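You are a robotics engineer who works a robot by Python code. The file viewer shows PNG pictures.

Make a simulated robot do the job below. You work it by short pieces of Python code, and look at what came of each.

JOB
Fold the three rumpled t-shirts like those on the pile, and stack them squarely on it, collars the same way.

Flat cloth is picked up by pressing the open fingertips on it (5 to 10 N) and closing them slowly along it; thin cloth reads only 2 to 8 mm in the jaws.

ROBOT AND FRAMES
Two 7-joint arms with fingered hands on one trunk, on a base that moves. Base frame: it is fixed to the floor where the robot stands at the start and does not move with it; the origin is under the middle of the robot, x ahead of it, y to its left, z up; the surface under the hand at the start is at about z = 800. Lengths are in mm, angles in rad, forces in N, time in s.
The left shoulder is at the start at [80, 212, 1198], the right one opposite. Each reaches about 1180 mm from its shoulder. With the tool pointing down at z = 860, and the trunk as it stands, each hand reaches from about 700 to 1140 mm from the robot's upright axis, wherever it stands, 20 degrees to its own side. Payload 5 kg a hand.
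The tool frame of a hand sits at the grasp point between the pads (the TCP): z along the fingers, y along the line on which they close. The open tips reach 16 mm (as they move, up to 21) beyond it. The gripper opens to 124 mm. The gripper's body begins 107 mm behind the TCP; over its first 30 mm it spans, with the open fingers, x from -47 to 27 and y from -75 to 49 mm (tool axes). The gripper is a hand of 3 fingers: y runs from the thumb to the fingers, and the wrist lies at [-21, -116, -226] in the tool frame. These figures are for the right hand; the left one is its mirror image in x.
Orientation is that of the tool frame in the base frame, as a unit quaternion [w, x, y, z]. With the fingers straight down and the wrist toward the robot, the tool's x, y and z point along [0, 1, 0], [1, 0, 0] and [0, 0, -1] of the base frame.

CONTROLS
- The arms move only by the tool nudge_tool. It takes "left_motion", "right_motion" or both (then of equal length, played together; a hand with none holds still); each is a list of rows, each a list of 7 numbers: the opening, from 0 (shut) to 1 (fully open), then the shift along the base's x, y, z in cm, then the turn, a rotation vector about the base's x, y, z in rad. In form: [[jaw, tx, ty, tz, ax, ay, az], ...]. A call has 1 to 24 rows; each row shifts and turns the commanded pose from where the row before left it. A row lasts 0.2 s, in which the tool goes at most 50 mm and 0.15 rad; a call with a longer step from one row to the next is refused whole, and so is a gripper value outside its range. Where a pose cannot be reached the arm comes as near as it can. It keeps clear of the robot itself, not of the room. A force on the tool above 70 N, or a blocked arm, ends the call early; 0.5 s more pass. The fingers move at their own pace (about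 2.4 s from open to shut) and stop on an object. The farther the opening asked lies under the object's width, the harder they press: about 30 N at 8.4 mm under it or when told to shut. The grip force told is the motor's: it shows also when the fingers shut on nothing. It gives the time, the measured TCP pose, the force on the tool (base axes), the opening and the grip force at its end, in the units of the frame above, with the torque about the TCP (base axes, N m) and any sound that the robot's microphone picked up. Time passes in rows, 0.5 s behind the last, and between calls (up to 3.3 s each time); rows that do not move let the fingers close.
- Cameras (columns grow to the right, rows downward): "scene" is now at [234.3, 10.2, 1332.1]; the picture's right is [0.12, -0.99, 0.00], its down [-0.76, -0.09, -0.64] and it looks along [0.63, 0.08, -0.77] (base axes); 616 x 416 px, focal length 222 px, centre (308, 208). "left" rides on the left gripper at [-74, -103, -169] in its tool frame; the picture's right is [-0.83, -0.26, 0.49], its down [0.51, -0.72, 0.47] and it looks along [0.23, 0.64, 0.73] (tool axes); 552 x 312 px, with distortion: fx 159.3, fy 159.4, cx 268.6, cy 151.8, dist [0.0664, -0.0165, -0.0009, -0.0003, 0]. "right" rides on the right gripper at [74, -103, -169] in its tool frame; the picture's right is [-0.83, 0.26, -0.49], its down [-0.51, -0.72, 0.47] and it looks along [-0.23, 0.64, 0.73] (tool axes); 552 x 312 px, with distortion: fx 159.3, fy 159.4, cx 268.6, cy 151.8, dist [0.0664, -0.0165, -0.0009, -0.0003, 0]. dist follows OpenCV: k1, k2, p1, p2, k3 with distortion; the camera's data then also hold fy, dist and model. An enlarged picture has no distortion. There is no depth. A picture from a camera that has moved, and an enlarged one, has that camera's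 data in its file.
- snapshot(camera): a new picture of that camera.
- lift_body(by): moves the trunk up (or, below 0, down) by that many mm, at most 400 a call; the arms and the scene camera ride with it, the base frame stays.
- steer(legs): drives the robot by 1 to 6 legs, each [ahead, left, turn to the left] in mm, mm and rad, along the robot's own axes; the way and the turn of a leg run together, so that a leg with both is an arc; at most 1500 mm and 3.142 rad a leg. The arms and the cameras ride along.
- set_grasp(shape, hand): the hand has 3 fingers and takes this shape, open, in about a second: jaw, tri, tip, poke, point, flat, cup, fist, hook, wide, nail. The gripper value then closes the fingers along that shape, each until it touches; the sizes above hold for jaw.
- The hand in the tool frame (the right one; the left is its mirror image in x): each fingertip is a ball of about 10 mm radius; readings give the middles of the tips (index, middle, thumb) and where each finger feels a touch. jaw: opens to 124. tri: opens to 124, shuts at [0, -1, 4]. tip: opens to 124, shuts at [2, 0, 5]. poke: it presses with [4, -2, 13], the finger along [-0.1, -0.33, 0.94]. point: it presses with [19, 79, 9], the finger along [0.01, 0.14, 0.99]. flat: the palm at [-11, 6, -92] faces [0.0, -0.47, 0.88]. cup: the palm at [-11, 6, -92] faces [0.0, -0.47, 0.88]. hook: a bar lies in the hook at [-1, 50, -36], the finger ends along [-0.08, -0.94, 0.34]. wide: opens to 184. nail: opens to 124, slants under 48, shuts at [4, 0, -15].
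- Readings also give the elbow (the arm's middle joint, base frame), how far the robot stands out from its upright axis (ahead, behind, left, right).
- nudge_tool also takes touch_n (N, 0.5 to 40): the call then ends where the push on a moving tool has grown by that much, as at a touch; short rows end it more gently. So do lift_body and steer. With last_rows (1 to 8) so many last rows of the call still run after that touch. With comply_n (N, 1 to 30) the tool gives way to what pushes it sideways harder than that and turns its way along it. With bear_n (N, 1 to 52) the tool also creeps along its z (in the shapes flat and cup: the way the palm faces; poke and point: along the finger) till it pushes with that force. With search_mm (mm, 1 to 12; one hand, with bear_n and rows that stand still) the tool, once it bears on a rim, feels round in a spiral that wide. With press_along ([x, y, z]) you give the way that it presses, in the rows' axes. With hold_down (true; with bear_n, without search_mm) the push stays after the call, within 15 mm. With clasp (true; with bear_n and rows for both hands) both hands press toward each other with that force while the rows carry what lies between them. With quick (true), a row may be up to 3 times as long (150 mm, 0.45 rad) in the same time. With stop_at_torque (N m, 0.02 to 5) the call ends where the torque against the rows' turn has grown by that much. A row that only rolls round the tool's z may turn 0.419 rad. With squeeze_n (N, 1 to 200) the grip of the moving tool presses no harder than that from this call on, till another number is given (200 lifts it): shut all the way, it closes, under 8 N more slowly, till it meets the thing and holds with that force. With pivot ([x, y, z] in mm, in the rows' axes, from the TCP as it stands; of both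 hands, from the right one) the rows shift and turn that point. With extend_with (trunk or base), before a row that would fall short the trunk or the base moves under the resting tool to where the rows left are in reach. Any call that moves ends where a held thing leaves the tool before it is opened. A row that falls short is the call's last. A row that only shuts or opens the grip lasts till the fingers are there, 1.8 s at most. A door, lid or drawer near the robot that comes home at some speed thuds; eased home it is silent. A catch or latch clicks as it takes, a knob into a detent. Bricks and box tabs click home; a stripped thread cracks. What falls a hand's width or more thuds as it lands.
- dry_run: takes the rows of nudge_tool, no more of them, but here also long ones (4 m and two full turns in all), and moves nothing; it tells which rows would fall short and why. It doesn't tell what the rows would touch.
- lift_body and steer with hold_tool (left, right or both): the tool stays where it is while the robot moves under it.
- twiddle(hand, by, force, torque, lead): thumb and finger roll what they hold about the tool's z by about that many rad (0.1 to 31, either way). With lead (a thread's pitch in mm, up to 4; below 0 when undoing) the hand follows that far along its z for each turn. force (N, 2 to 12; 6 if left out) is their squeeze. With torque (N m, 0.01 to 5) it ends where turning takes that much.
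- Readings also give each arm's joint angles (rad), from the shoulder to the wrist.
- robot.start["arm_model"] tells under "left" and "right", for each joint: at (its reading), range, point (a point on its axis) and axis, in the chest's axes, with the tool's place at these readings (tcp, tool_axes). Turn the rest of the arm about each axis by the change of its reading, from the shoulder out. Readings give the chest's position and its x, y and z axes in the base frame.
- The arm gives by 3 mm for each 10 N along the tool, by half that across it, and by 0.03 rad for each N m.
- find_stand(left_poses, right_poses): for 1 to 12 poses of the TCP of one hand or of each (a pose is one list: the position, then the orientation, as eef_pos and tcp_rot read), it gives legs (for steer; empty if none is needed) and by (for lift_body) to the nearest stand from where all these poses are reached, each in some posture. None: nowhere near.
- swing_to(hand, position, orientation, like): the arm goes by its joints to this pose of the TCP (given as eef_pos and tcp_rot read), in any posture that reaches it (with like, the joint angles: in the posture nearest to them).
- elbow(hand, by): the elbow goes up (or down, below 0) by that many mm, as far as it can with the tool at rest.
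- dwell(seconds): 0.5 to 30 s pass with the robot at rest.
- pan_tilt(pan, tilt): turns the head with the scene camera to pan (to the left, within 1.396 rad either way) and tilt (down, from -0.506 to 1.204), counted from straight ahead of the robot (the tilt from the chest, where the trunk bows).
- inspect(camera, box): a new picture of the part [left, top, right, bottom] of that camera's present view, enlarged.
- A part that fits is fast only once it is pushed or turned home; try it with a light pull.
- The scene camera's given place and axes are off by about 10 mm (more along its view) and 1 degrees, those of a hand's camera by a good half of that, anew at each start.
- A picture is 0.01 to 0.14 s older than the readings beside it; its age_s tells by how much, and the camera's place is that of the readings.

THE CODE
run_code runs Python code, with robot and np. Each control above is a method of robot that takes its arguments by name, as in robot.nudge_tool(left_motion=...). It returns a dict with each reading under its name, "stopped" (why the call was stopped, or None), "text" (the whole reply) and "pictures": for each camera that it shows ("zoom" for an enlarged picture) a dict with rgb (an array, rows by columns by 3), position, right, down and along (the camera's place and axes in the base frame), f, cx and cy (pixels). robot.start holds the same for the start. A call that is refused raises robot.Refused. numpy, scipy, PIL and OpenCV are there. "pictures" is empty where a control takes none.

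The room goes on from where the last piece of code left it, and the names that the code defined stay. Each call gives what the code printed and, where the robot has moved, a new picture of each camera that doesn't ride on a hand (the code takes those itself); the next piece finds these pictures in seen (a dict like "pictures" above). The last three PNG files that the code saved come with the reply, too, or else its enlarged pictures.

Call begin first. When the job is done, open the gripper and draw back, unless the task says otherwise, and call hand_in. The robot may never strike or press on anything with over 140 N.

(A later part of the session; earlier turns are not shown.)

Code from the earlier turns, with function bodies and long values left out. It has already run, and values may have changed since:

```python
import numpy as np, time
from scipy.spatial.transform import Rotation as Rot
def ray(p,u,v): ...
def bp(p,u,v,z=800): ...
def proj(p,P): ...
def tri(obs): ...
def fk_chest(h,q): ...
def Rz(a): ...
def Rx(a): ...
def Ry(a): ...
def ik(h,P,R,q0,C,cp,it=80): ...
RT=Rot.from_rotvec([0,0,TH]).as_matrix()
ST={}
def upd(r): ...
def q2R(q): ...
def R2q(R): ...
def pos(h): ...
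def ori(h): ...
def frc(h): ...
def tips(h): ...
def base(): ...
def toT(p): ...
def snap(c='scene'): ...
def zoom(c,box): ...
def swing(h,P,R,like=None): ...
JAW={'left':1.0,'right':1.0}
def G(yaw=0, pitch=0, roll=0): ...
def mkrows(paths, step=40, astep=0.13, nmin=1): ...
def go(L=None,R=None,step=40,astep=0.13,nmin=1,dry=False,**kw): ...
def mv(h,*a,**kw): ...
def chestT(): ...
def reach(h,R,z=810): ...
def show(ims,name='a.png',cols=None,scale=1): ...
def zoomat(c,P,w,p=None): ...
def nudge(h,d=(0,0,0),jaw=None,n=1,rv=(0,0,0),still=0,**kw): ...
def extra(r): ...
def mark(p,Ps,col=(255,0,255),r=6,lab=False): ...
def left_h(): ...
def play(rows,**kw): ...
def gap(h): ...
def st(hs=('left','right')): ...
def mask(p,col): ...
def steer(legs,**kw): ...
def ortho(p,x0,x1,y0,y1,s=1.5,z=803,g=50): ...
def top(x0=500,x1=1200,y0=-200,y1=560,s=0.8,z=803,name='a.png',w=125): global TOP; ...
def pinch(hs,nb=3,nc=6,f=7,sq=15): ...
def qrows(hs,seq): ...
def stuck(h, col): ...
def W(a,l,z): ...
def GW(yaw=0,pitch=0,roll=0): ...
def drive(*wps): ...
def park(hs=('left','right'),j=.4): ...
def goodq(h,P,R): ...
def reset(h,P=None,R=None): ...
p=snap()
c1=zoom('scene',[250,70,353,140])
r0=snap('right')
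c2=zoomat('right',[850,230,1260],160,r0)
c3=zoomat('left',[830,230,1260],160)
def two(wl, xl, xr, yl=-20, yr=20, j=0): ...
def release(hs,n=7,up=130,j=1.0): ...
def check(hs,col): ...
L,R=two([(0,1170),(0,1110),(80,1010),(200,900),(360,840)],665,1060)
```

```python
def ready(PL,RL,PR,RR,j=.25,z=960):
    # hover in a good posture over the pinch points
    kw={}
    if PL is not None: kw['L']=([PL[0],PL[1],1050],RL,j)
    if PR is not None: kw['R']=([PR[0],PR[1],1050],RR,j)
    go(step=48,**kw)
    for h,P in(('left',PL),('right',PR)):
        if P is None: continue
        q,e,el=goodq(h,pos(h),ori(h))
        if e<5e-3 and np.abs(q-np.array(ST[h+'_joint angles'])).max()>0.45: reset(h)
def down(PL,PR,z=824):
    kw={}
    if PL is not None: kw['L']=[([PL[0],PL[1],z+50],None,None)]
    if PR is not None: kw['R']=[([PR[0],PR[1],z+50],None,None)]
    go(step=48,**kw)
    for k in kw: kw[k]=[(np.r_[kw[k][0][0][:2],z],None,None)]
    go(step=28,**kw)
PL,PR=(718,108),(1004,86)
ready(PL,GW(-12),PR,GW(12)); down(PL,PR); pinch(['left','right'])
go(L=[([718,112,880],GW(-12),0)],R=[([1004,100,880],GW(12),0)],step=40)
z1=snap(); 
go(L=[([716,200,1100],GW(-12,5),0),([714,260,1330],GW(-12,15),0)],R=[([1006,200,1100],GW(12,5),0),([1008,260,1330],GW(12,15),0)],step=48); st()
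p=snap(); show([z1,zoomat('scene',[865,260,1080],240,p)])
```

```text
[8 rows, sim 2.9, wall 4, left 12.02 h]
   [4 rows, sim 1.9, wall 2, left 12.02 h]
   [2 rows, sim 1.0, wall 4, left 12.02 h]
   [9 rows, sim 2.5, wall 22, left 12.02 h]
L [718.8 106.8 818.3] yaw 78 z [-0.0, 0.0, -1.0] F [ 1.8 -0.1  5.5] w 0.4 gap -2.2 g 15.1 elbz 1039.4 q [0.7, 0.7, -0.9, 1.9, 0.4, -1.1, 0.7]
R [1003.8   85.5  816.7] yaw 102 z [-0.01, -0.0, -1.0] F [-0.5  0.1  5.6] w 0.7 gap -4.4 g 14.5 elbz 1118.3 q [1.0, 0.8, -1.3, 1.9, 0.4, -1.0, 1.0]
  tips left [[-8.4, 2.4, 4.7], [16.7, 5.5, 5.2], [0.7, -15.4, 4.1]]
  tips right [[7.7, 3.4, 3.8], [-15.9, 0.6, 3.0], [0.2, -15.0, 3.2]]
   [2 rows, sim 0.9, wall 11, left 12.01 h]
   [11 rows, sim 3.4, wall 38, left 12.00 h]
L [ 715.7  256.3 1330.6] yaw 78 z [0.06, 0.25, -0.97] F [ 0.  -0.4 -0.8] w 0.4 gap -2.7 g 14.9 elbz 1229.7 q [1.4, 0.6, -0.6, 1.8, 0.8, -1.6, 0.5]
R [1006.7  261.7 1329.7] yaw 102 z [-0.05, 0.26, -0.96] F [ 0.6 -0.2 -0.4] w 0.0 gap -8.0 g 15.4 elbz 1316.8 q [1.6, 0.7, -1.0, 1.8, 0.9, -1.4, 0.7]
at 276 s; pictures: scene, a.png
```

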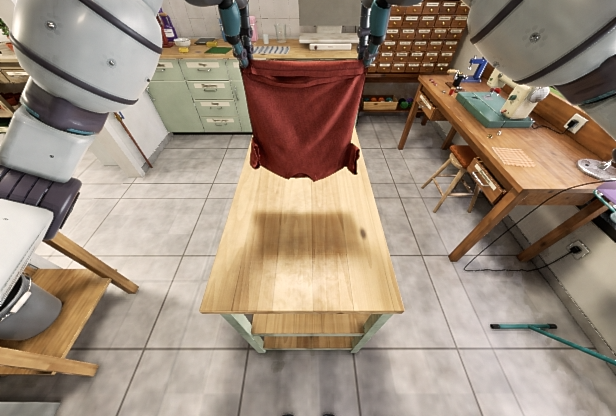

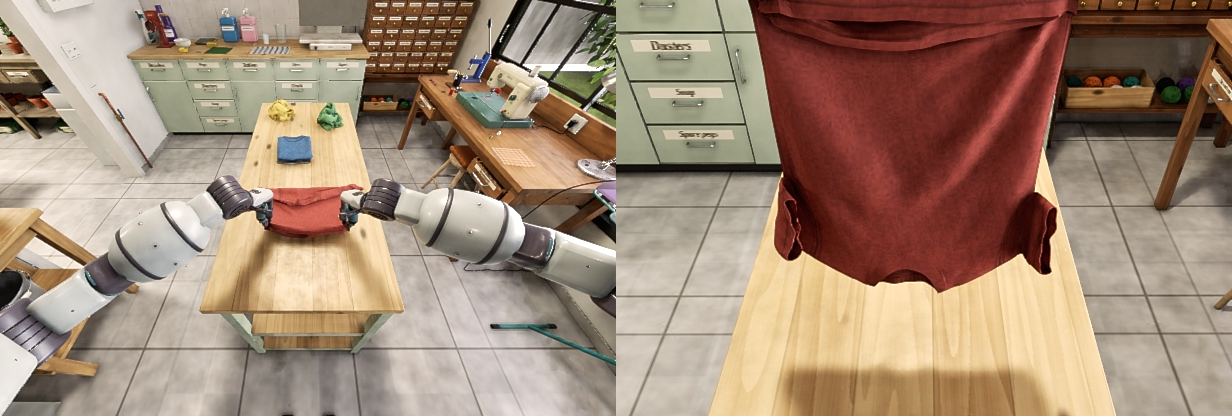

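```python
c1=zoom('scene',[270,150,340,197]); show([c1],'b.png')
L,R=two([(-20,1260),(-10,1190),(80,1060),(230,930),(410,835)],714,1008,-12,12)
go(L=L,R=R,step=45); st()
release(['left','right'])
go(L=([480,300,1080],GW(-20),1.),R=([1250,300,1080],GW(20),1.),step=48)
if check(['left','right'],'red'): park(); top()
```

```text
[23 rows, sim 9.0, wall 52, left 11.92 h]
L [713.3 412.2 833.5] yaw 78 z [0.0, -0.0, -1.0] F [-0.1  0.2  0.4] w 0.4 gap -1.4 g 15.1 elbz 1130.6 q [1.2, 0.3, -1.1, 0.9, 0.8, -0.8, 0.3]
R [1008.3  409.   835.4] yaw 102 z [0.0, -0.0, -1.0] F [-0.5 -0.6 -0.4] w 0.0 gap -8.0 g 15.1 elbz 1152.0 q [1.3, 0.4, -1.2, 0.9, 0.9, -0.8, 0.4]
   [10 rows, sim 8.0, wall 19, left 11.92 h]
   [6 rows, sim 2.5, wall 4, left 11.92 h]
left cloth at tips 0
right cloth at tips 0
   [7 rows, sim 2.7, wall 6, left 11.91 h]
top: X=1200-0.80*row, Y=560-0.80*col
at 299 s; pictures: scene, b.png, a.png
```

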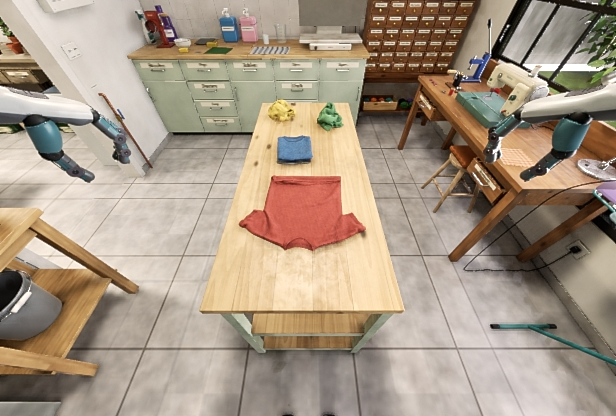

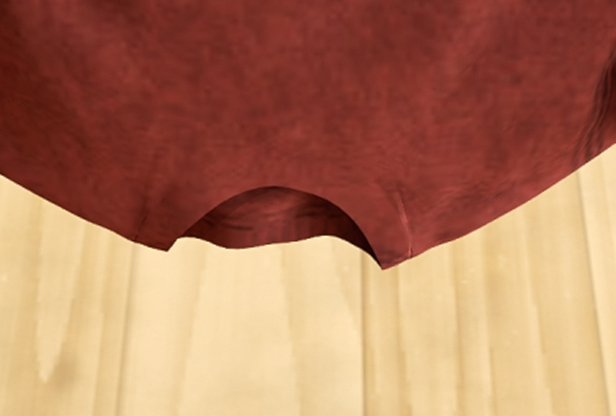

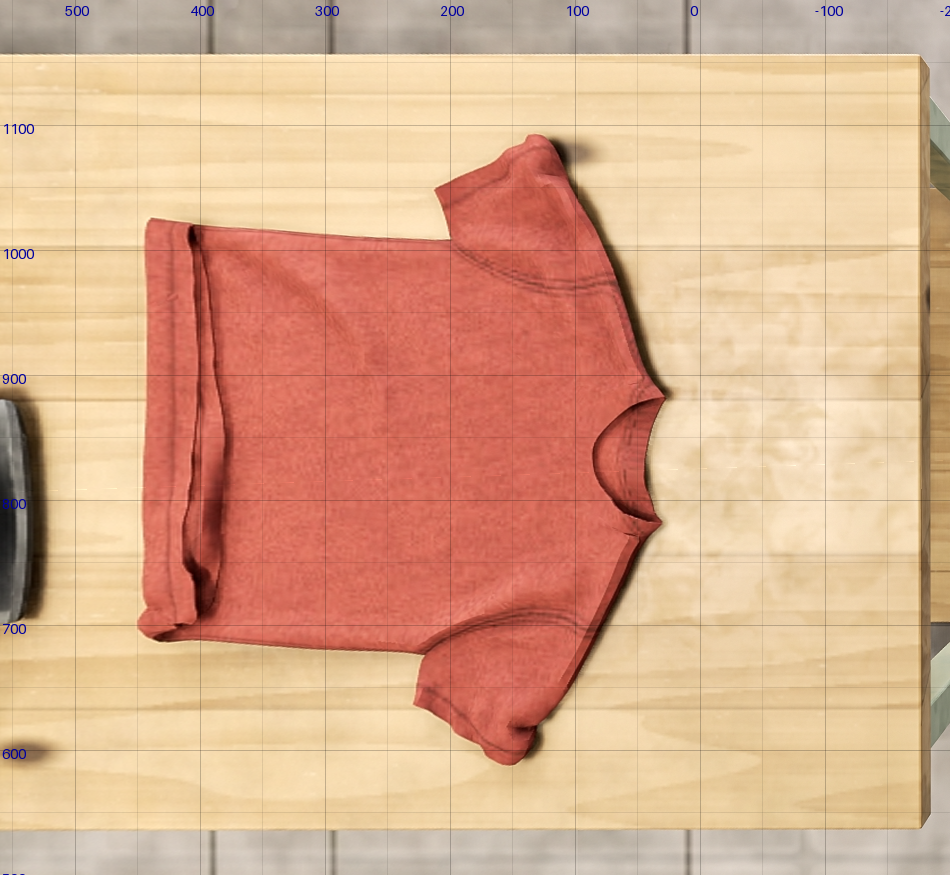

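```python
def to_front(x=150,y=240): 
    if base()[2]>45: drive((865,-620,90),(170,-620,0))
    drive((x,y,0))
def to_end(x=865,y=-530):
    if base()[2]<45: drive((170,-620,90),(x,-620,90))
    drive((x,y,90))
to_front()
ready((850,330),G(0),None,None,j=1.0)
go(L=([850,330,900],G(0),1.0),step=48); st()
l=zoomat('left',[850,420,810],400); 
go(L=([750,650,1000],G(-45),1.0),step=48); l2=zoomat('left',[850,420,810],220); p=snap(); show([l,l2,zoomat('scene',[720,420,810],103,p),zoomat('scene',[980,420,810],103,p)],cols=2)
```

```text
[steer sim 1.7 wall 2] [ 868.7 -614.6   90. ]
   [steer sim 10.5 wall 12] [ 171.3 -623.6    0.1]
   [steer sim 7.8 wall 7] [149.1 243.7   0.3]
   [9 rows, sim 3.1, wall 4, left 11.90 h]
   [4 rows, sim 1.6, wall 2, left 11.90 h]
L [847.3 330.1 899.3] yaw -0 z [-0.0, 0.0, -1.0] F [-0.4  0.5  2. ] w 117.2 gap 123.5 g 0.1 elbz 1095.6 q [1.0, 0.6, -1.1, 1.8, 0.4, -1.4, 1.1]
R [ 685.  -178.1 1200.7] yaw 30 z [-0.0, 0.01, -1.0] F [0.1 0.1 0. ] w 49.7 gap 50.0 g 0.0 elbz 1369.5 q [1.3, 1.6, -0.9, 2.1, 1.7, -1.1, 0.0]
   [8 rows, sim 2.7, wall 4, left 11.89 h]
at 326 s; pictures: scene, a.png
```

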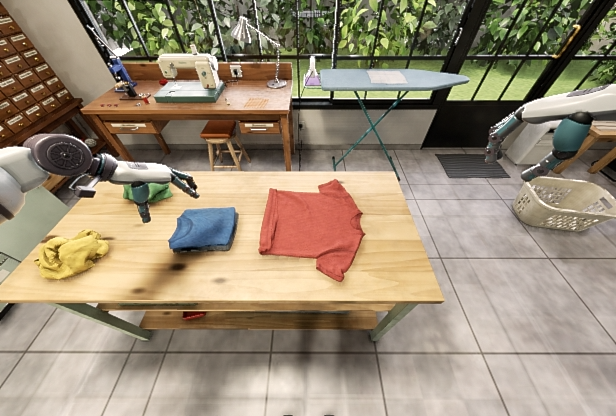

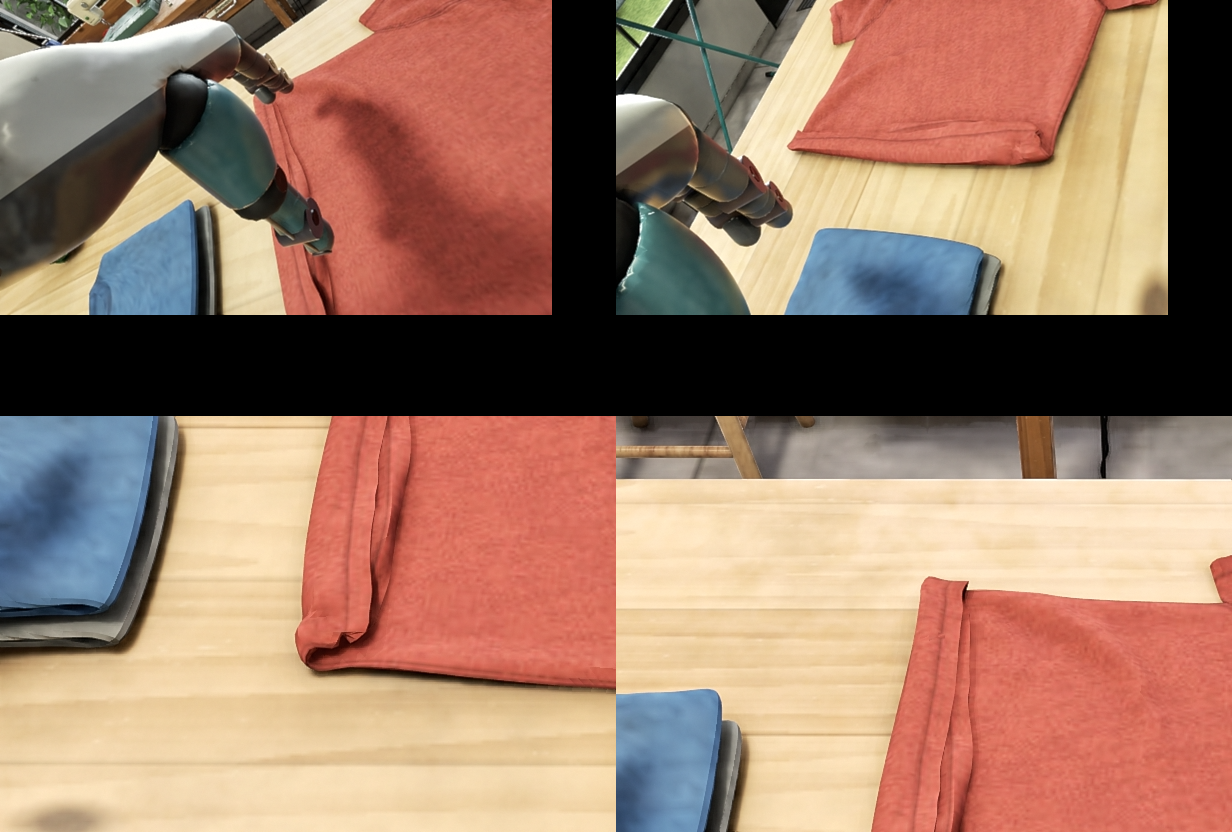

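```python
go(L=[([850,330,950],G(0),1.0),([850,340,860],G(0,-1.2),1.0)],step=48)
go(L=[([850,345,821.5],None,1.0)],step=25); st(['left'])
go(L=[([850,470,821.5],None,1.0)],step=20); st(['left'])
go(L=[([850,475,920],None,1.0),([700,650,1150],G(-30),.4)],step=48)
top()
```

```text
[10 rows, sim 4.6, wall 6, left 11.89 h]
   [2 rows, sim 1.4, wall 6, left 11.88 h]
L [851.6 345.8 819.6] yaw 0 z [-0.02, 0.0, -1.0] F [-0.4 -0.1  0.9] w 117.2 gap 123.5 g 0.0 elbz 1084.3 q [1.0, 0.6, -1.2, 1.7, 0.4, -1.2, 1.1]
   [7 rows, sim 1.9, wall 15, left 11.88 h]
L [850.  470.7 821.4] yaw 0 z [-0.02, -0.0, -1.0] F [0.  0.3 0.4] w 117.2 gap 123.5 g 0.1 elbz 1119.9 q [1.0, 0.8, -1.2, 1.7, 0.5, -1.1, 1.0]
   [10 rows, sim 2.9, wall 11, left 11.88 h]
top: X=1200-0.80*row, Y=560-0.80*col
at 337 s; pictures: scene, a.png
```

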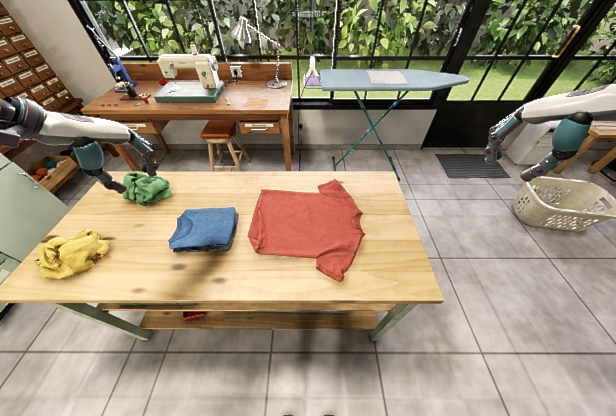

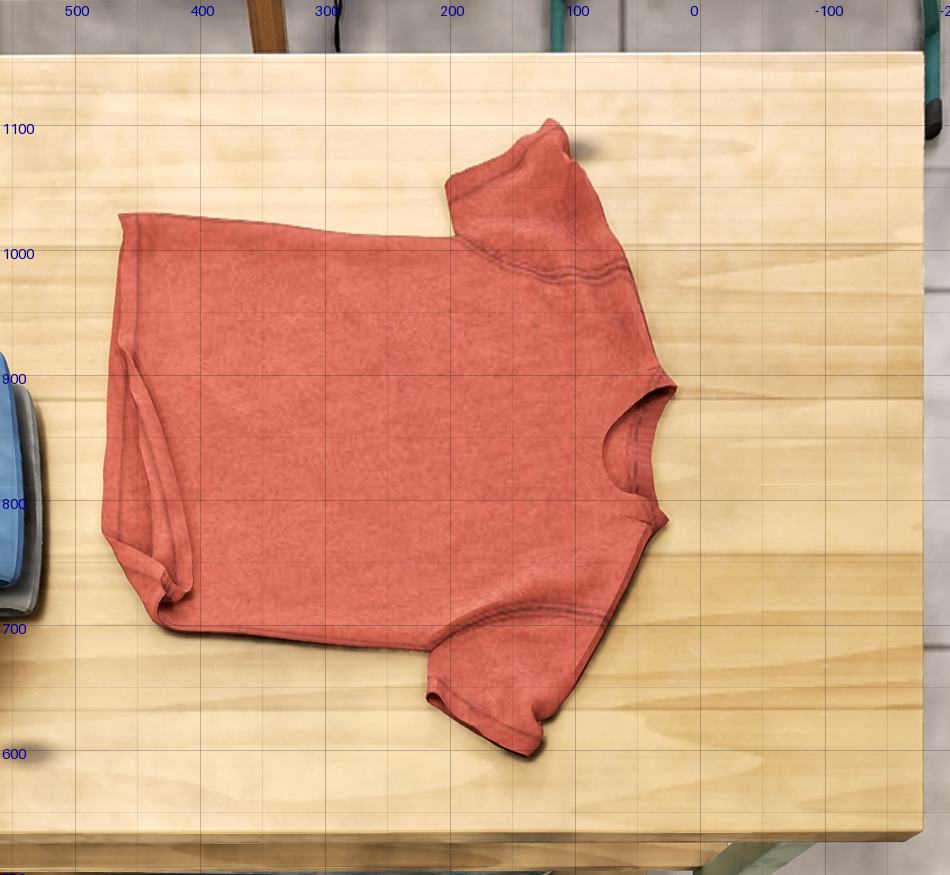

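```python
def sweep(h,A,B,R,j=.3,z=821,step=20,up=90):
    mv(h,([A[0],A[1],z+110],R,j),([A[0],A[1],z+35],R,j),step=48)
    mv(h,([A[0],A[1],z+1.5],R,j),step=20)
    mv(h,([B[0],B[1],z],R,j),([B[0],B[1],z+20],R,j),step=step); f=frc(h)
    mv(h,([B[0],B[1],z+up],R,j),step=48)
sweep('left',(765,365),(715,482),G(10),j=.35)
go(L=[([700,650,1150],G(-30),.4)],step=48)
top(600,1100,200,560,0.6)
```

```text
[10 rows, sim 3.1, wall 5, left 11.87 h]
   [2 rows, sim 1.0, wall 5, left 11.87 h]
   [8 rows, sim 2.1, wall 28, left 11.86 h]
   [2 rows, sim 1.2, wall 2, left 11.86 h]
   [7 rows, sim 2.0, wall 3, left 11.86 h]
top: X=1100-0.60*row, Y=560-0.60*col
at 346 s; pictures: scene, a.png
```

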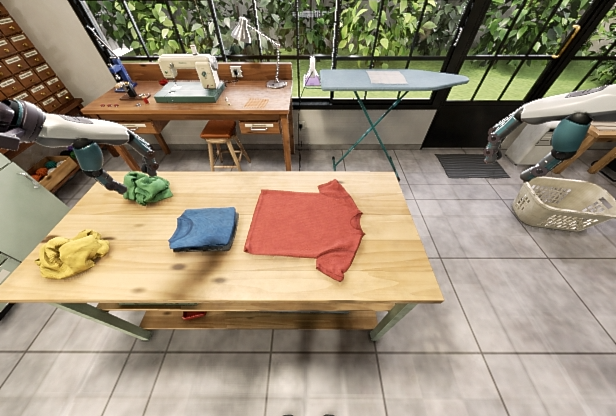

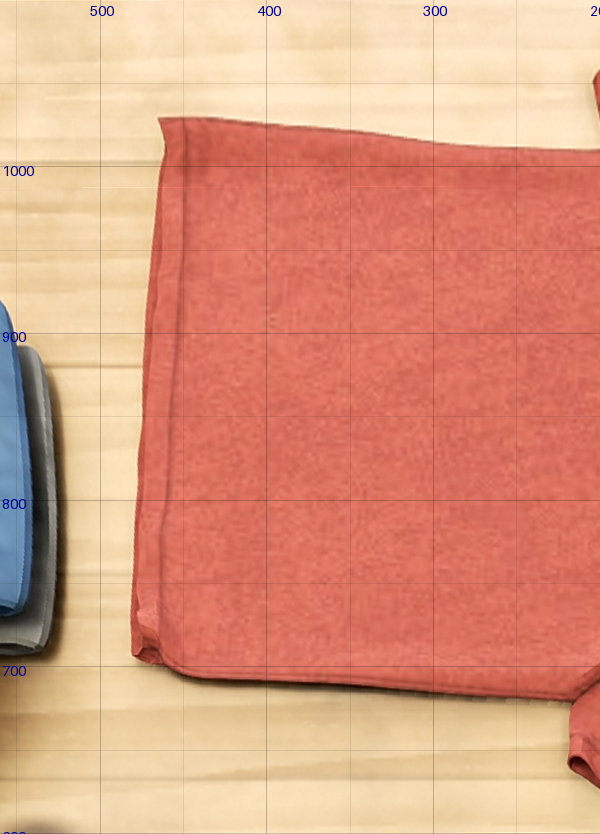

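```python
def canreach(h,P,R):
    q,e,el=goodq(h,P,R); return e<5e-3,np.round(q,1).tolist(),int(el[2])
for h,P,R in [('right',[615,148,816],G(25)),('right',[610,91,1310],G(25,25)),('left',[610,405,1230],G(-25,25)),('right',[1094,91,830],G(15)),('left',[1017,405,830],G(-15))]: print(canreach(h,P,R))
PL,PR=(711,452),(616,150)
ready(PL,G(-25),PR,G(25),j=.18); down(PL,PR); pinch(['left','right'],sq=10)
go(L=[([715,450,870],G(-25),0)],R=[([635,145,900],G(25),0)],step=40)
z1=snap()
go(L=[([760,430,1020],G(-25,10),0),([760,410,1250],G(-25,20),0)],R=[([740,118,1095],G(25,10),0),([760,96,1327],G(25,20),0)],step=48); st()
p=snap(); show([z1,zoomat('scene',[760,240,1080],300,p)])
```

```text
(np.True_, [0.5, 0.8, -0.9, 2.2, 0.3, -1.1, 0.7], 1038)
(np.False_, [1.6, 1.3, -0.9, 2.5, 1.3, -1.2, 0.8], 1341)
(np.False_, [2.0, 1.4, -1.7, 2.5, 1.1, -0.8, 0.8], 1385)
(np.True_, [1.2, 0.3, -0.9, 0.8, 0.8, -0.9, 0.1], 1111)
(np.True_, [1.0, 0.5, -0.9, 1.2, 0.7, -1.0, 0.3], 1076)
   [8 rows, sim 2.7, wall 4, left 11.84 h]
   [4 rows, sim 2.0, wall 3, left 11.84 h]
   [2 rows, sim 1.1, wall 6, left 11.84 h]
   [9 rows, sim 2.8, wall 43, left 11.83 h]
   > left_touch: [-, -, [-4.3, -16.8, 17.0]]
L [711.5 452.1 817. ] yaw -25 z [0.0, 0.0, -1.0] F [0.4 0.4 7.3] w 0.1 gap -5.7 g 9.8 elbz 1153.2 q [0.9, 1.0, -1.2, 2.0, 0.6, -0.8, 0.7]
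R [614.9 151.  818.1] yaw 25 z [-0.0, -0.0, -1.0] F [0.  0.  5.3] w 0.4 gap -9.5 g 9.9 elbz 1112.4 q [0.8, 0.9, -1.3, 2.2, 0.3, -1.1, 1.0]
  tips left [[-7.4, 4.5, 4.3], [14.1, 1.5, 5.2], [0.0, -12.8, 4.0]]
  tips right [[7.9, 2.7, 5.4], [-15.3, 5.4, 6.0], [1.0, -7.8, 3.8]]
   [3 rows, sim 1.0, wall 31, left 11.82 h]
   [10 rows, sim 3.1, wall 51, left 11.81 h]
L [ 759.3  409.9 1250.3] yaw -25 z [0.31, -0.15, -0.94] F [-0.6 -1.2  0.4] w 0.1 gap -5.7 g 10.0 elbz 1278.1 q [1.3, 1.1, -0.9, 2.3, 1.0, -1.1, 0.8]
R [ 758.4   96.4 1325.2] yaw 25 z [0.31, 0.15, -0.94] F [-0.1  0.6 -0.9] w 0.4 gap -10.8 g 10.0 elbz 1311.5 q [1.5, 1.1, -0.9, 2.3, 1.1, -1.2, 0.8]
at 359 s; pictures: scene, a.png
```

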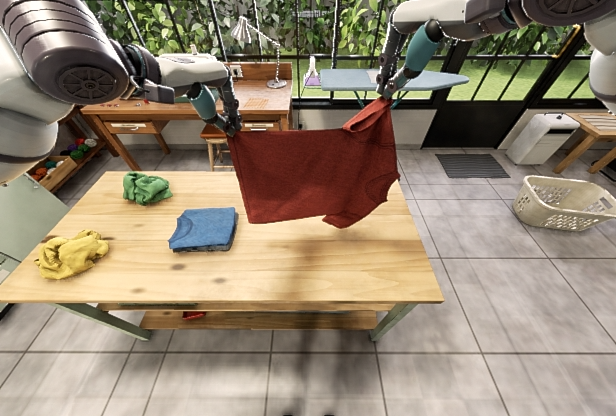

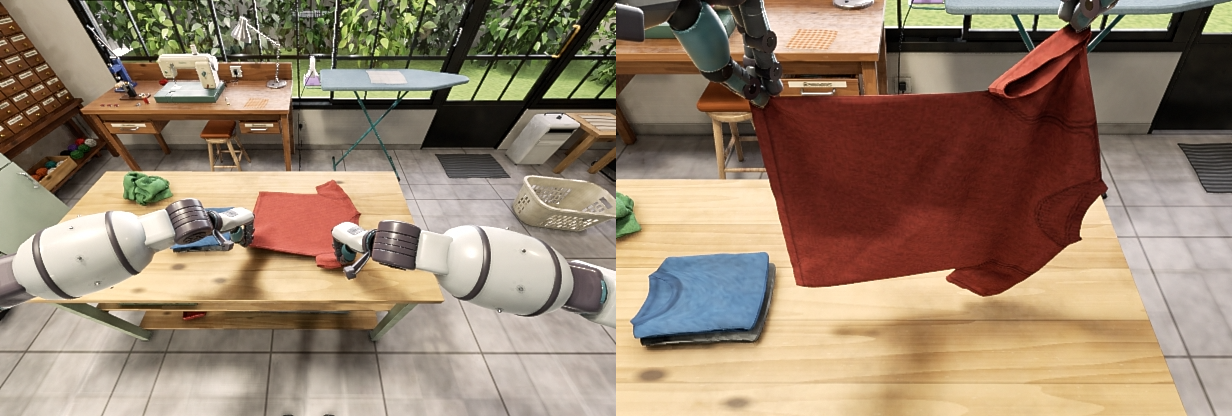

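```python
def laypath(X0,Ls,ys,las,yaws,pitches,sgn=1,z0=805):
    out=[]
    for L_,y,yw in zip(Ls,ys,yaws):
        w=[]
        for (l,al),pt in zip(las,pitches):
            r=max(L_-l,0); ll=min(l,L_); a=np.radians(al)
            w.append(([X0+sgn*(max(ll,0)+r*np.sin(a)),y,max(z0+r*np.cos(a),828)],G(yw,pt),0))
        out.append(w)
    return out
steer([[-100,0,0]])
L,R=laypath(612,(407,484),(405,91),[(-25,0),(30,5),(130,12)],(-25,25),(20,18,10))
go(L=L,R=R,step=40); st()
steer([[110,0,0]],hold_tool='both')
L,R=laypath(612,(407,484),(405,91),[(250,22),(330,40),(380,65),(484,90)],(-20,20),(5,0,0,0))
go(L=L,R=R,step=40); st()
top()
```

```text
[steer sim 5.1 wall 59] [ 51.6 247.4   0.3]
   [10 rows, sim 3.3, wall 61, left 11.77 h]
L [ 799.8  405.7 1074.6] yaw -25 z [0.16, -0.08, -0.98] F [-0.3 -0.1  0.1] w 0.1 gap -5.7 g 10.1 elbz 1206.5 q [1.3, 0.9, -1.1, 1.9, 0.9, -1.0, 0.5]
R [ 815.2   91.2 1149.8] yaw 25 z [0.16, 0.07, -0.99] F [ 0.4  0.8 -0.3] w 0.4 gap -10.8 g 9.7 elbz 1245.5 q [1.4, 0.9, -1.1, 1.8, 1.0, -1.1, 0.5]
   [steer sim 3.0 wall 89] [156.6 246.4   0.2]
   [13 rows, sim 3.6, wall 155, left 11.70 h]
L [1019.4  404.   827.2] yaw -20 z [-0.01, -0.0, -1.0] F [-0.1 -0.1 -0.2] w 0.1 gap -5.7 g 10.2 elbz 1128.6 q [1.2, 0.6, -1.2, 1.2, 0.9, -0.8, 0.3]
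R [1098.    92.1  829.7] yaw 20 z [-0.0, -0.0, -1.0] F [0.4 0.4 0. ] w 0.4 gap -10.8 g 10.3 elbz 1145.8 q [1.3, 0.4, -1.2, 0.9, 1.0, -0.8, 0.1]
top: X=1200-0.80*row, Y=560-0.80*col
at 374 s; pictures: scene, a.png
```

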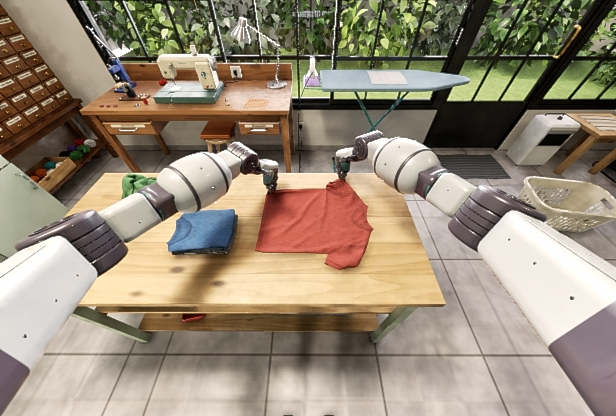

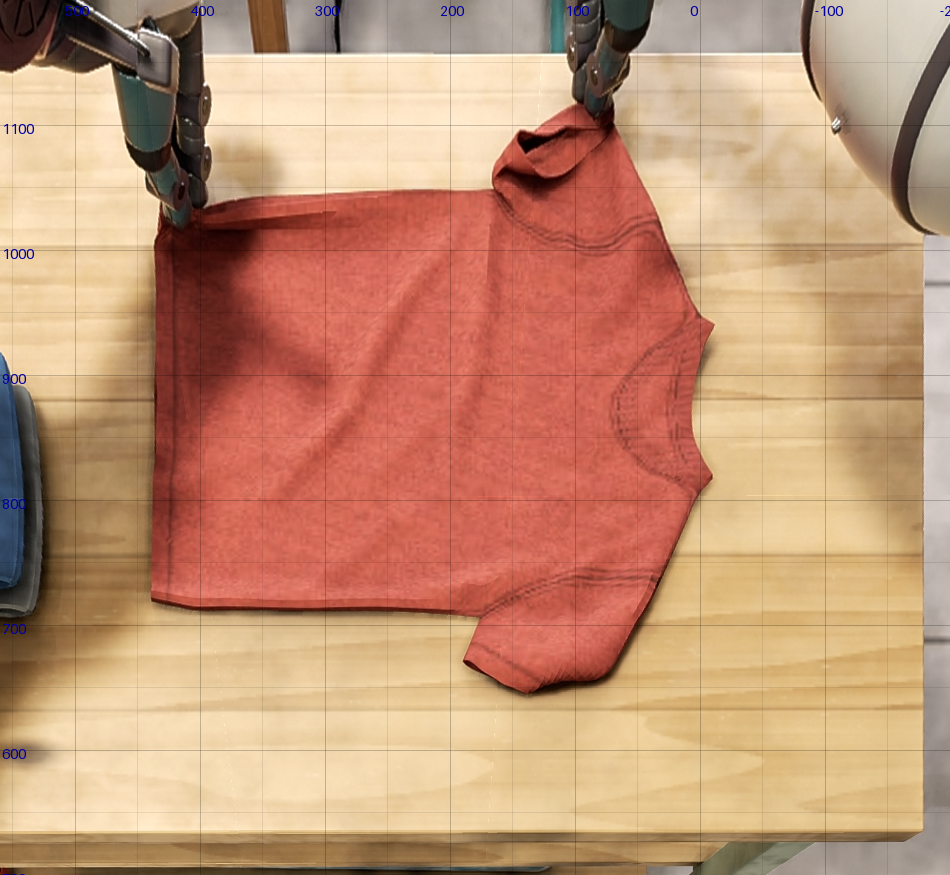

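```python
def arc(A,B,R,hgt,n=6,zend=830,j=0,R2=None):
    A=np.array(A,float);B=np.array(B,float); w=[]
    for k in range(1,n+1):
        t=np.pi*k/n; f=(1-np.cos(t))/2; P=A[:2]+(B[:2]-A[:2])*f
        Rk=R if R2 is None else Rot.from_rotvec(Rot.from_matrix(R2@R.T).as_rotvec()*k/n).as_matrix()@R
        w.append(([P[0],P[1],825+(zend-825)*f+hgt*np.sin(t)],Rk,j))
    return w
go(L=arc(pos('left'),(908,408),G(-20),45),R=arc(pos('right'),(831,88),G(20),100),step=40); st()
top(600,1100,-100,560,0.7)
```

```text
[12 rows, sim 6.9, wall 111, left 11.66 h]
L [907.6 408.6 832.6] yaw -20 z [0.0, 0.0, -1.0] F [-0.8  0.2 -0.1] w 0.1 gap -5.7 g 9.9 elbz 1120.6 q [1.1, 0.7, -1.2, 1.6, 0.7, -0.9, 0.6]
R [827.7  87.7 829.7] yaw 20 z [-0.0, -0.0, -1.0] F [ 0.3  0.4 -0.6] w 0.4 gap -10.8 g 10.1 elbz 1126.8 q [1.0, 0.8, -1.2, 1.8, 0.6, -0.9, 0.7]
top: X=1100-0.70*row, Y=560-0.70*col
at 381 s; pictures: scene, a.png
```

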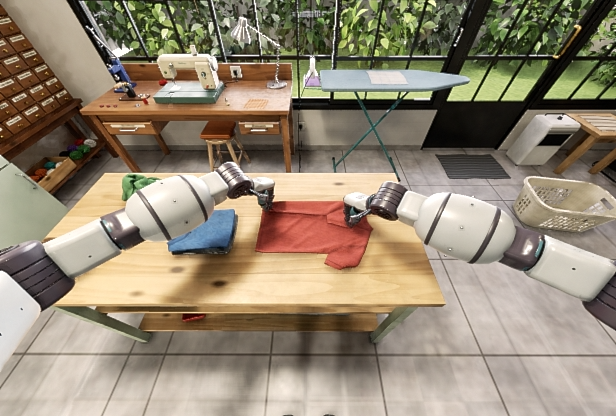

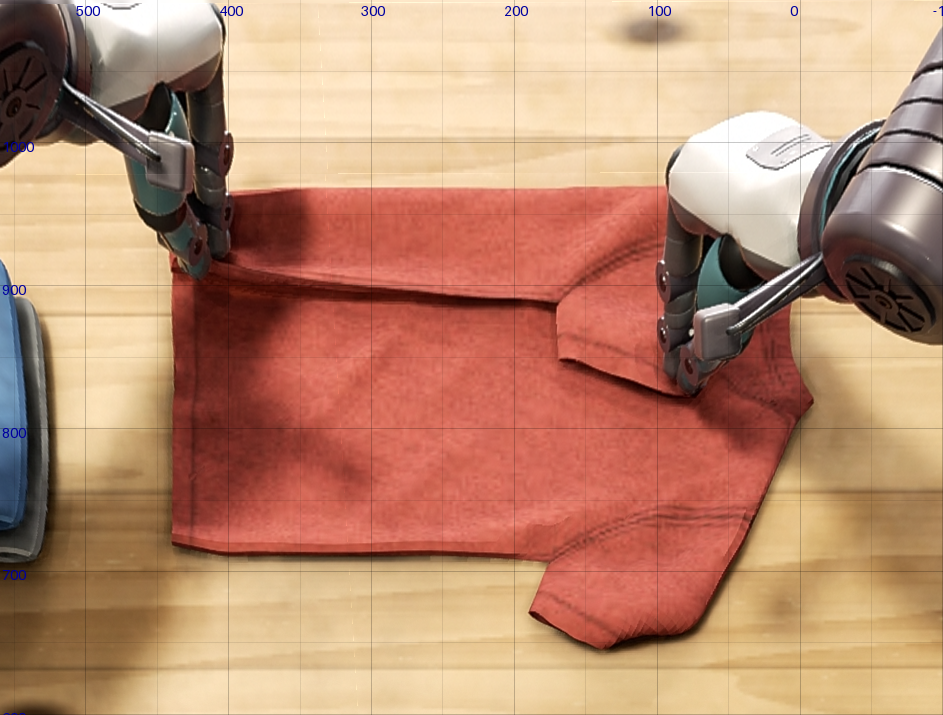

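```python
def release(hs,j1=.3,n=4,up=130,d=(0,0)):
    kw={}
    for h in hs:
        P=pos(h); kw['L' if h=='left' else 'R']=[(None,None,j1)]*n+[(P+[d[0]/2,d[1]/2,14],None,j1),(P+[d[0],d[1],35],None,j1)]+[(None,None,.8)]*2+[(P+[d[0],d[1],up],None,.8)]
    go(step=48,**kw)
release(['left','right'])
go(L=([850,600,1050],G(-25),.8),R=([800,-130,1050],G(25),.8),step=48)
if check(['left','right'],'red'): top(600,1100,-100,560,0.7,z=808)
```

```text
[10 rows, sim 8.3, wall 67, left 11.63 h]
   [5 rows, sim 2.3, wall 2, left 11.63 h]
left cloth at tips 0
right cloth at tips 0
top: X=1100-0.70*row, Y=560-0.70*col
at 391 s; pictures: scene, a.png
```

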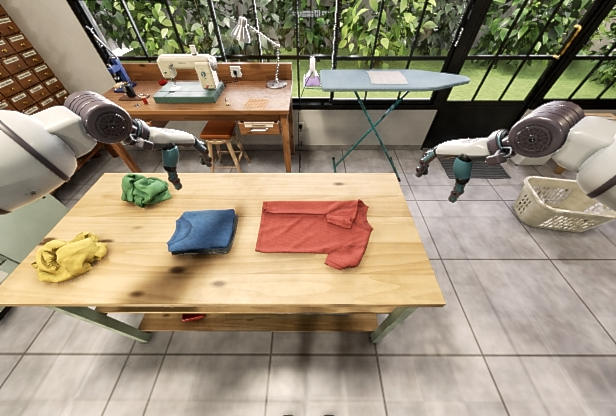

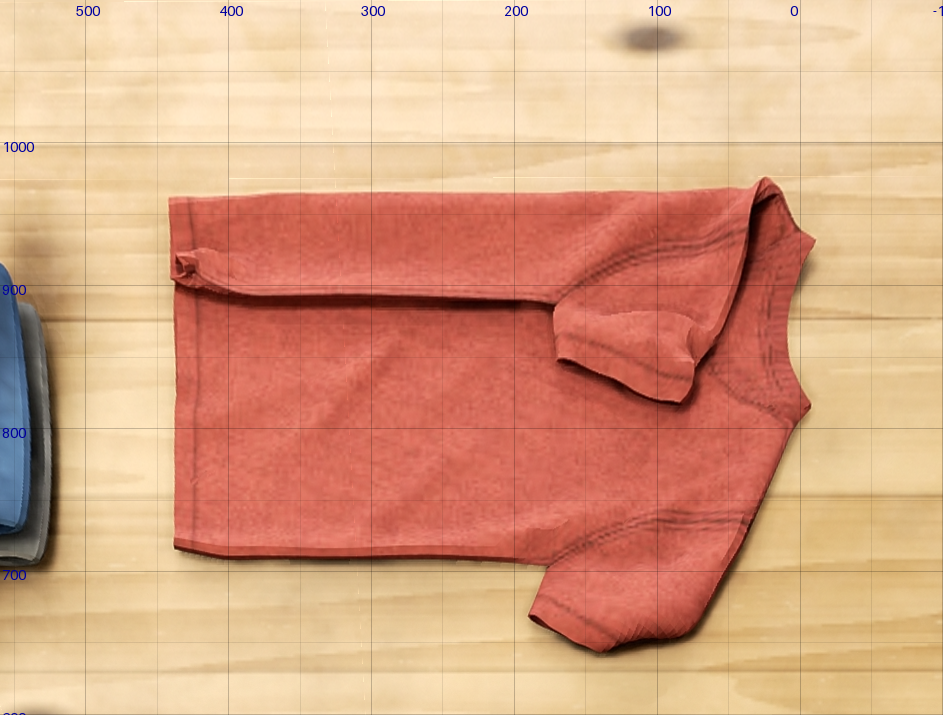

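```python
PL,PR=(728,421),(668,103)
ready(PL,G(-25),PR,G(25),j=.18); down(PL,PR); pinch(['left','right'],sq=8)
go(L=arc(pos('left'),(838,424),G(-25),45),R=arc(pos('right'),(898,100),G(25),95,zend=838),step=40); st()
top(600,1100,-100,560,0.7,z=808)
```

```text
[6 rows, sim 1.7, wall 2, left 11.63 h]
   [4 rows, sim 1.9, wall 2, left 11.63 h]
   [2 rows, sim 1.0, wall 4, left 11.62 h]
   [9 rows, sim 2.6, wall 23, left 11.62 h]
L [728.3 422.4 817.4] yaw -25 z [0.0, -0.0, -1.0] F [ 1.2 -0.9  5.6] w 0.0 gap -7.7 g 8.0 elbz 1137.3 q [0.9, 1.0, -1.2, 2.0, 0.5, -0.9, 0.7]
R [668.5 104.2 818.5] yaw 25 z [0.01, 0.01, -1.0] F [1.1 1.5 6.6] w 0.0 gap -6.2 g 8.3 elbz 1134.0 q [0.9, 1.0, -1.3, 2.2, 0.4, -1.0, 0.9]
  tips left [[-8.0, 6.6, 6.3], [16.1, 2.5, 3.8], [0.8, -9.8, 4.3]]
  tips right [[7.8, 10.6, 5.8], [-15.5, 6.3, 4.9], [1.1, -7.5, 5.0]]
   [12 rows, sim 3.5, wall 66, left 11.60 h]
L [836.  423.4 827.7] yaw -25 z [0.0, 0.0, -1.0] F [-0.3 -0.7 -0.4] w 0.0 gap -7.7 g 8.2 elbz 1133.8 q [1.0, 0.9, -1.2, 1.8, 0.7, -0.9, 0.6]
R [897.2  99.3 835.3] yaw 25 z [-0.0, -0.01, -1.0] F [ 0.5  0.  -0.4] w 0.0 gap -6.7 g 7.9 elbz 1133.1 q [1.1, 0.7, -1.2, 1.6, 0.8, -0.9, 0.5]
top: X=1100-0.70*row, Y=560-0.70*col
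at 402 s; pictures: scene, a.png
```

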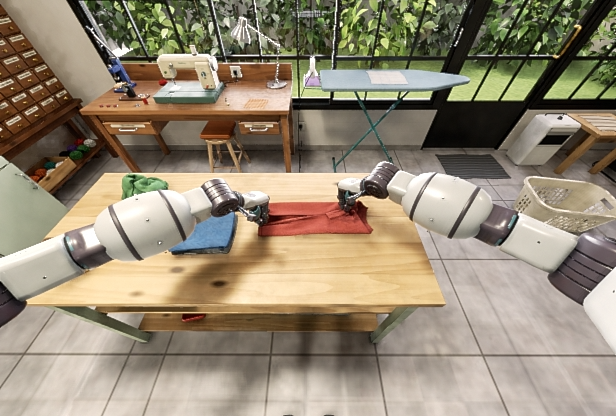

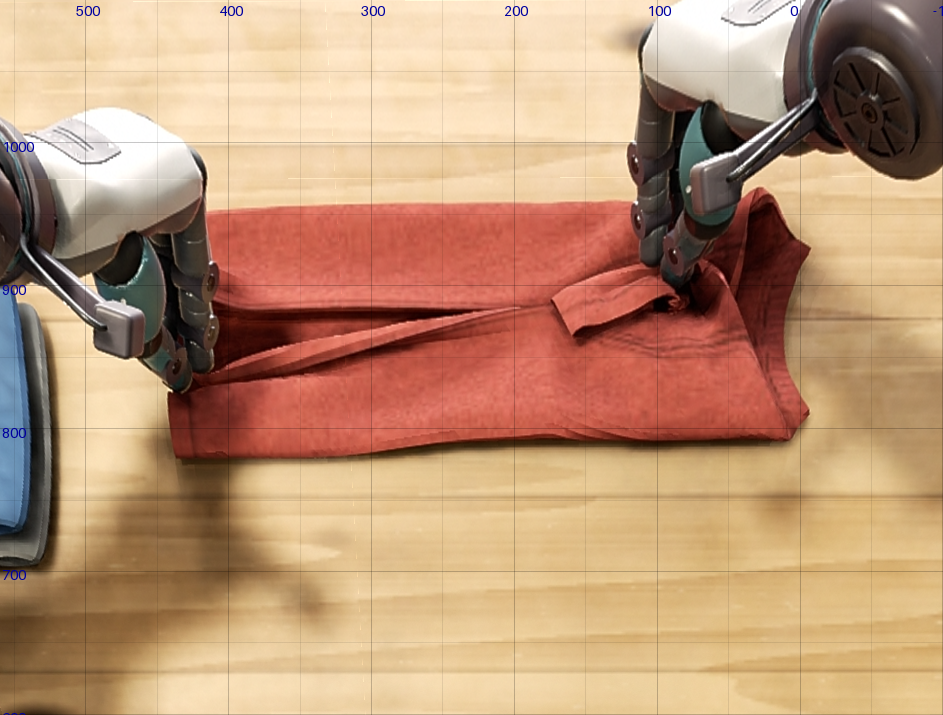

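```python
go(L=([841,424,828],None,0),R=([897,99,834],None,0))
release(['left','right'])
go(L=([850,600,1050],G(-25),.8),R=([800,-130,1050],G(25),.8),step=48)
if check(['left','right'],'red'): top(700,1050,-100,560,0.6,z=812)
show([zoomat('right',[870,100,815],200),zoomat('left',[870,330,815],200)],'b.png')
```

```text
[1 rows, sim 0.6, wall 12, left 11.59 h]
   [10 rows, sim 5.0, wall 25, left 11.58 h]
   [6 rows, sim 1.7, wall 2, left 11.58 h]
left cloth at tips 0
right cloth at tips 1
top: X=1050-0.60*row, Y=560-0.60*col
at 409 s; pictures: scene, a.png, b.png
```

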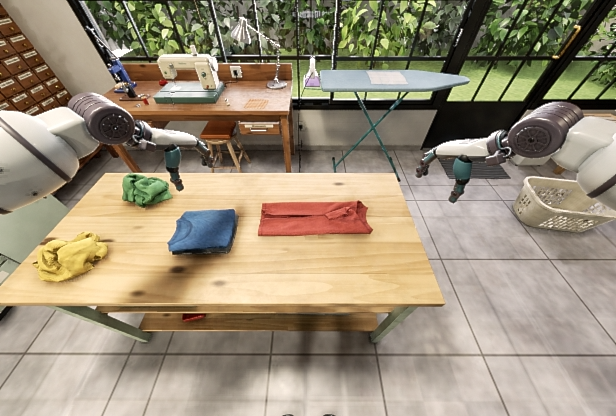

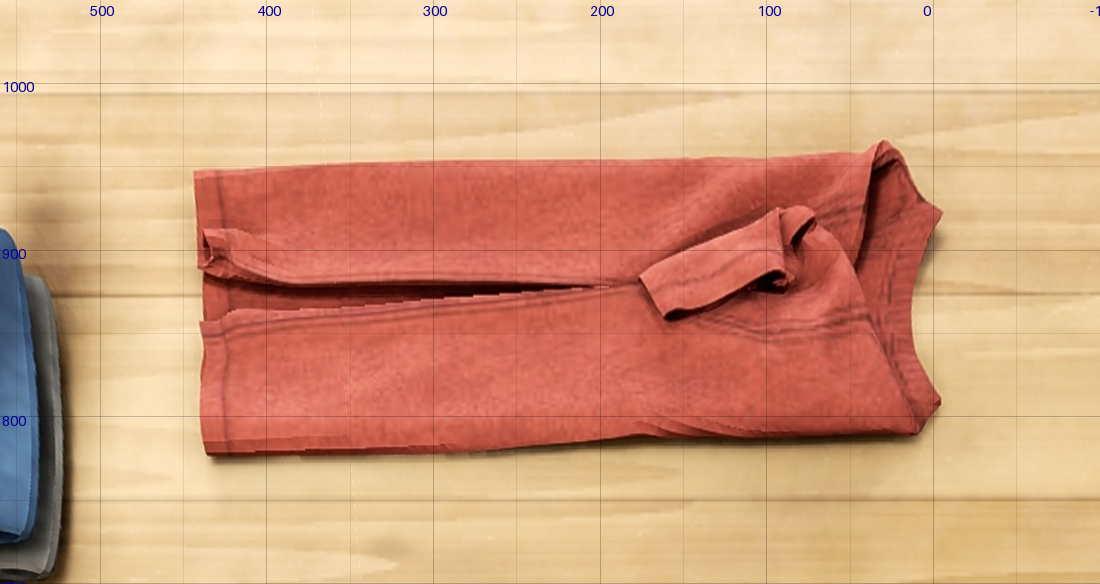

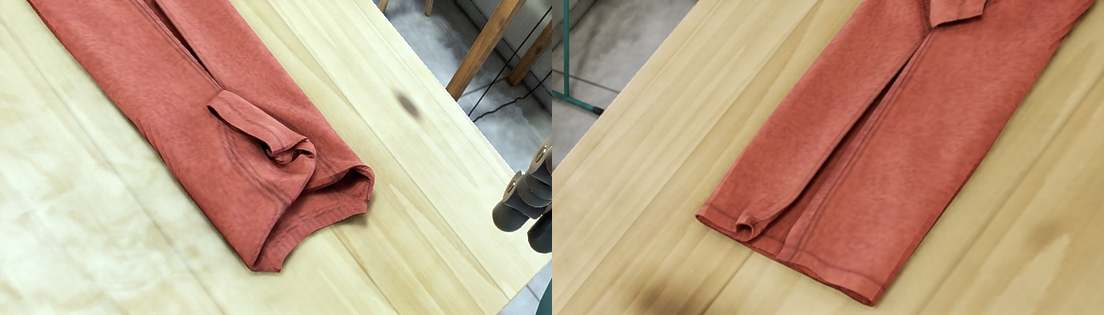

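```python
ready(None,None,(850,125),G(35),j=.1)
sweep('right',(838,122),(925,135),G(35),j=.05,z=836)
go(R=([800,-130,1050],G(25),.8),step=48)
top(700,1050,-100,560,0.6,z=812)
```

```text
[6 rows, sim 2.4, wall 3, left 11.56 h]
   [5 rows, sim 1.7, wall 2, left 11.56 h]
   [2 rows, sim 1.0, wall 6, left 11.56 h]
   [6 rows, sim 1.8, wall 12, left 11.55 h]
   [2 rows, sim 0.9, wall 4, left 11.55 h]
   [7 rows, sim 1.9, wall 3, left 11.55 h]
top: X=1050-0.60*row, Y=560-0.60*col
at 419 s; pictures: scene, a.png
```

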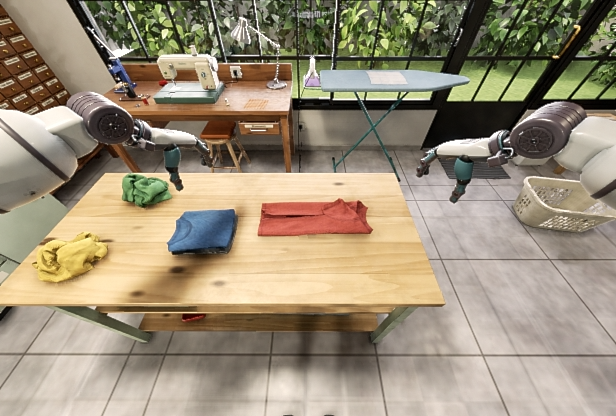

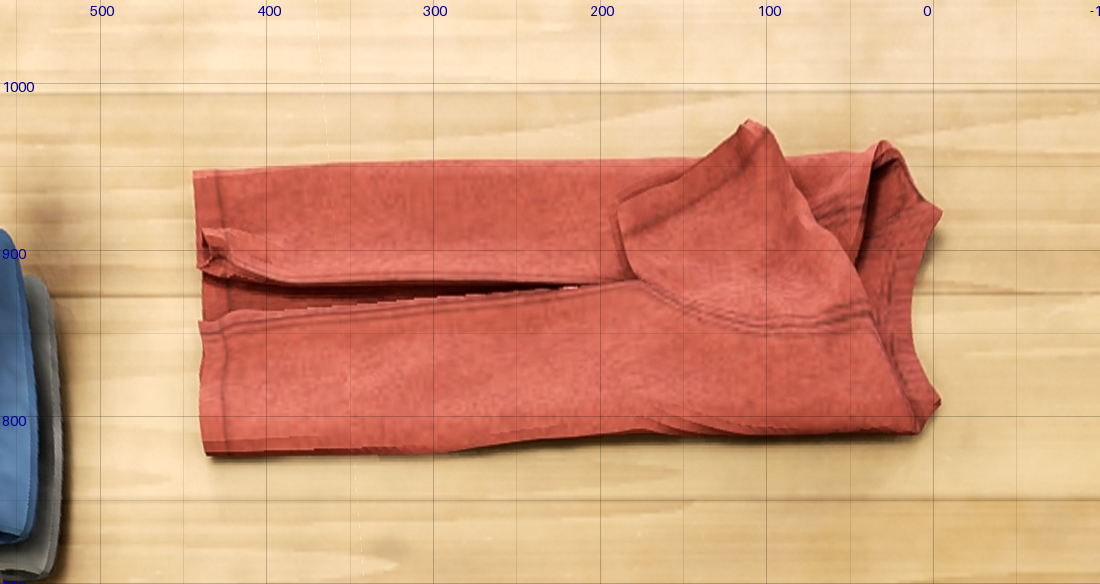

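```python
def slide(dL,dR,f=3,n=5,nb=4):
    rows={}
    for h,d in(('left',dL),('right',dR)):
        if d is None: continue
        v=[float(a) for a in RT@np.array([d[0],d[1],0.])/10/n]
        rows[h]=[[JAW[h],0,0,0,0,0,0]]*nb+[[JAW[h]]+v+[0,0,0]]*n
    return play(rows,bear_n=f)
PL,PR=(863,375),(872,95)
ready(PL,G(-8),PR,G(8),j=.85); down(PL,PR,z=829); st()
slide((-65,0),(-56,0)); st()
go(L=[(pos('left')+[0,0,60],None,None),([850,600,1050],G(-25),.8)],R=[(pos('right')+[0,0,60],None,None),([800,-130,1050],G(25),.8)],step=48)
top(650,1000,-100,800,0.8,z=812)
```

```text
[5 rows, sim 2.3, wall 2, left 11.54 h]
   [4 rows, sim 2.1, wall 2, left 11.54 h]
   [2 rows, sim 0.9, wall 5, left 11.54 h]
L [863.  375.5 829. ] yaw -8 z [-0.0, -0.0, -1.0] F [0.1 0.  0.5] w 106.1 gap 105.7 g 0.0 elbz 1116.7 q [1.1, 0.7, -1.2, 1.7, 0.5, -1.1, 1.0]
R [872.2  95.6 829.8] yaw 8 z [-0.01, 0.01, -1.0] F [-0.4 -0.7 -0.5] w 106.0 gap 106.0 g 0.1 elbz 1131.5 q [1.1, 0.8, -1.3, 1.7, 0.5, -1.0, 1.0]
   [9 rows, sim 2.3, wall 21, left 11.54 h]
L [799.1 375.3 818. ] yaw -8 z [0.0, -0.0, -1.0] F [ 0.3 -0.1  2.9] w 106.2 gap 106.3 g 0.0 elbz 1102.7 q [1.0, 0.8, -1.2, 1.9, 0.4, -1.1, 1.0]
R [815.9  95.5 819.3] yaw 8 z [-0.0, 0.01, -1.0] F [0.3 0.2 1.1] w 106.5 gap 106.2 g 0.1 elbz 1121.4 q [1.0, 0.8, -1.3, 1.9, 0.5, -1.1, 1.0]
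   [8 rows, sim 2.9, wall 9, left 11.53 h]
top: X=1000-0.80*row, Y=800-0.80*col
at 430 s; pictures: scene, a.png
```

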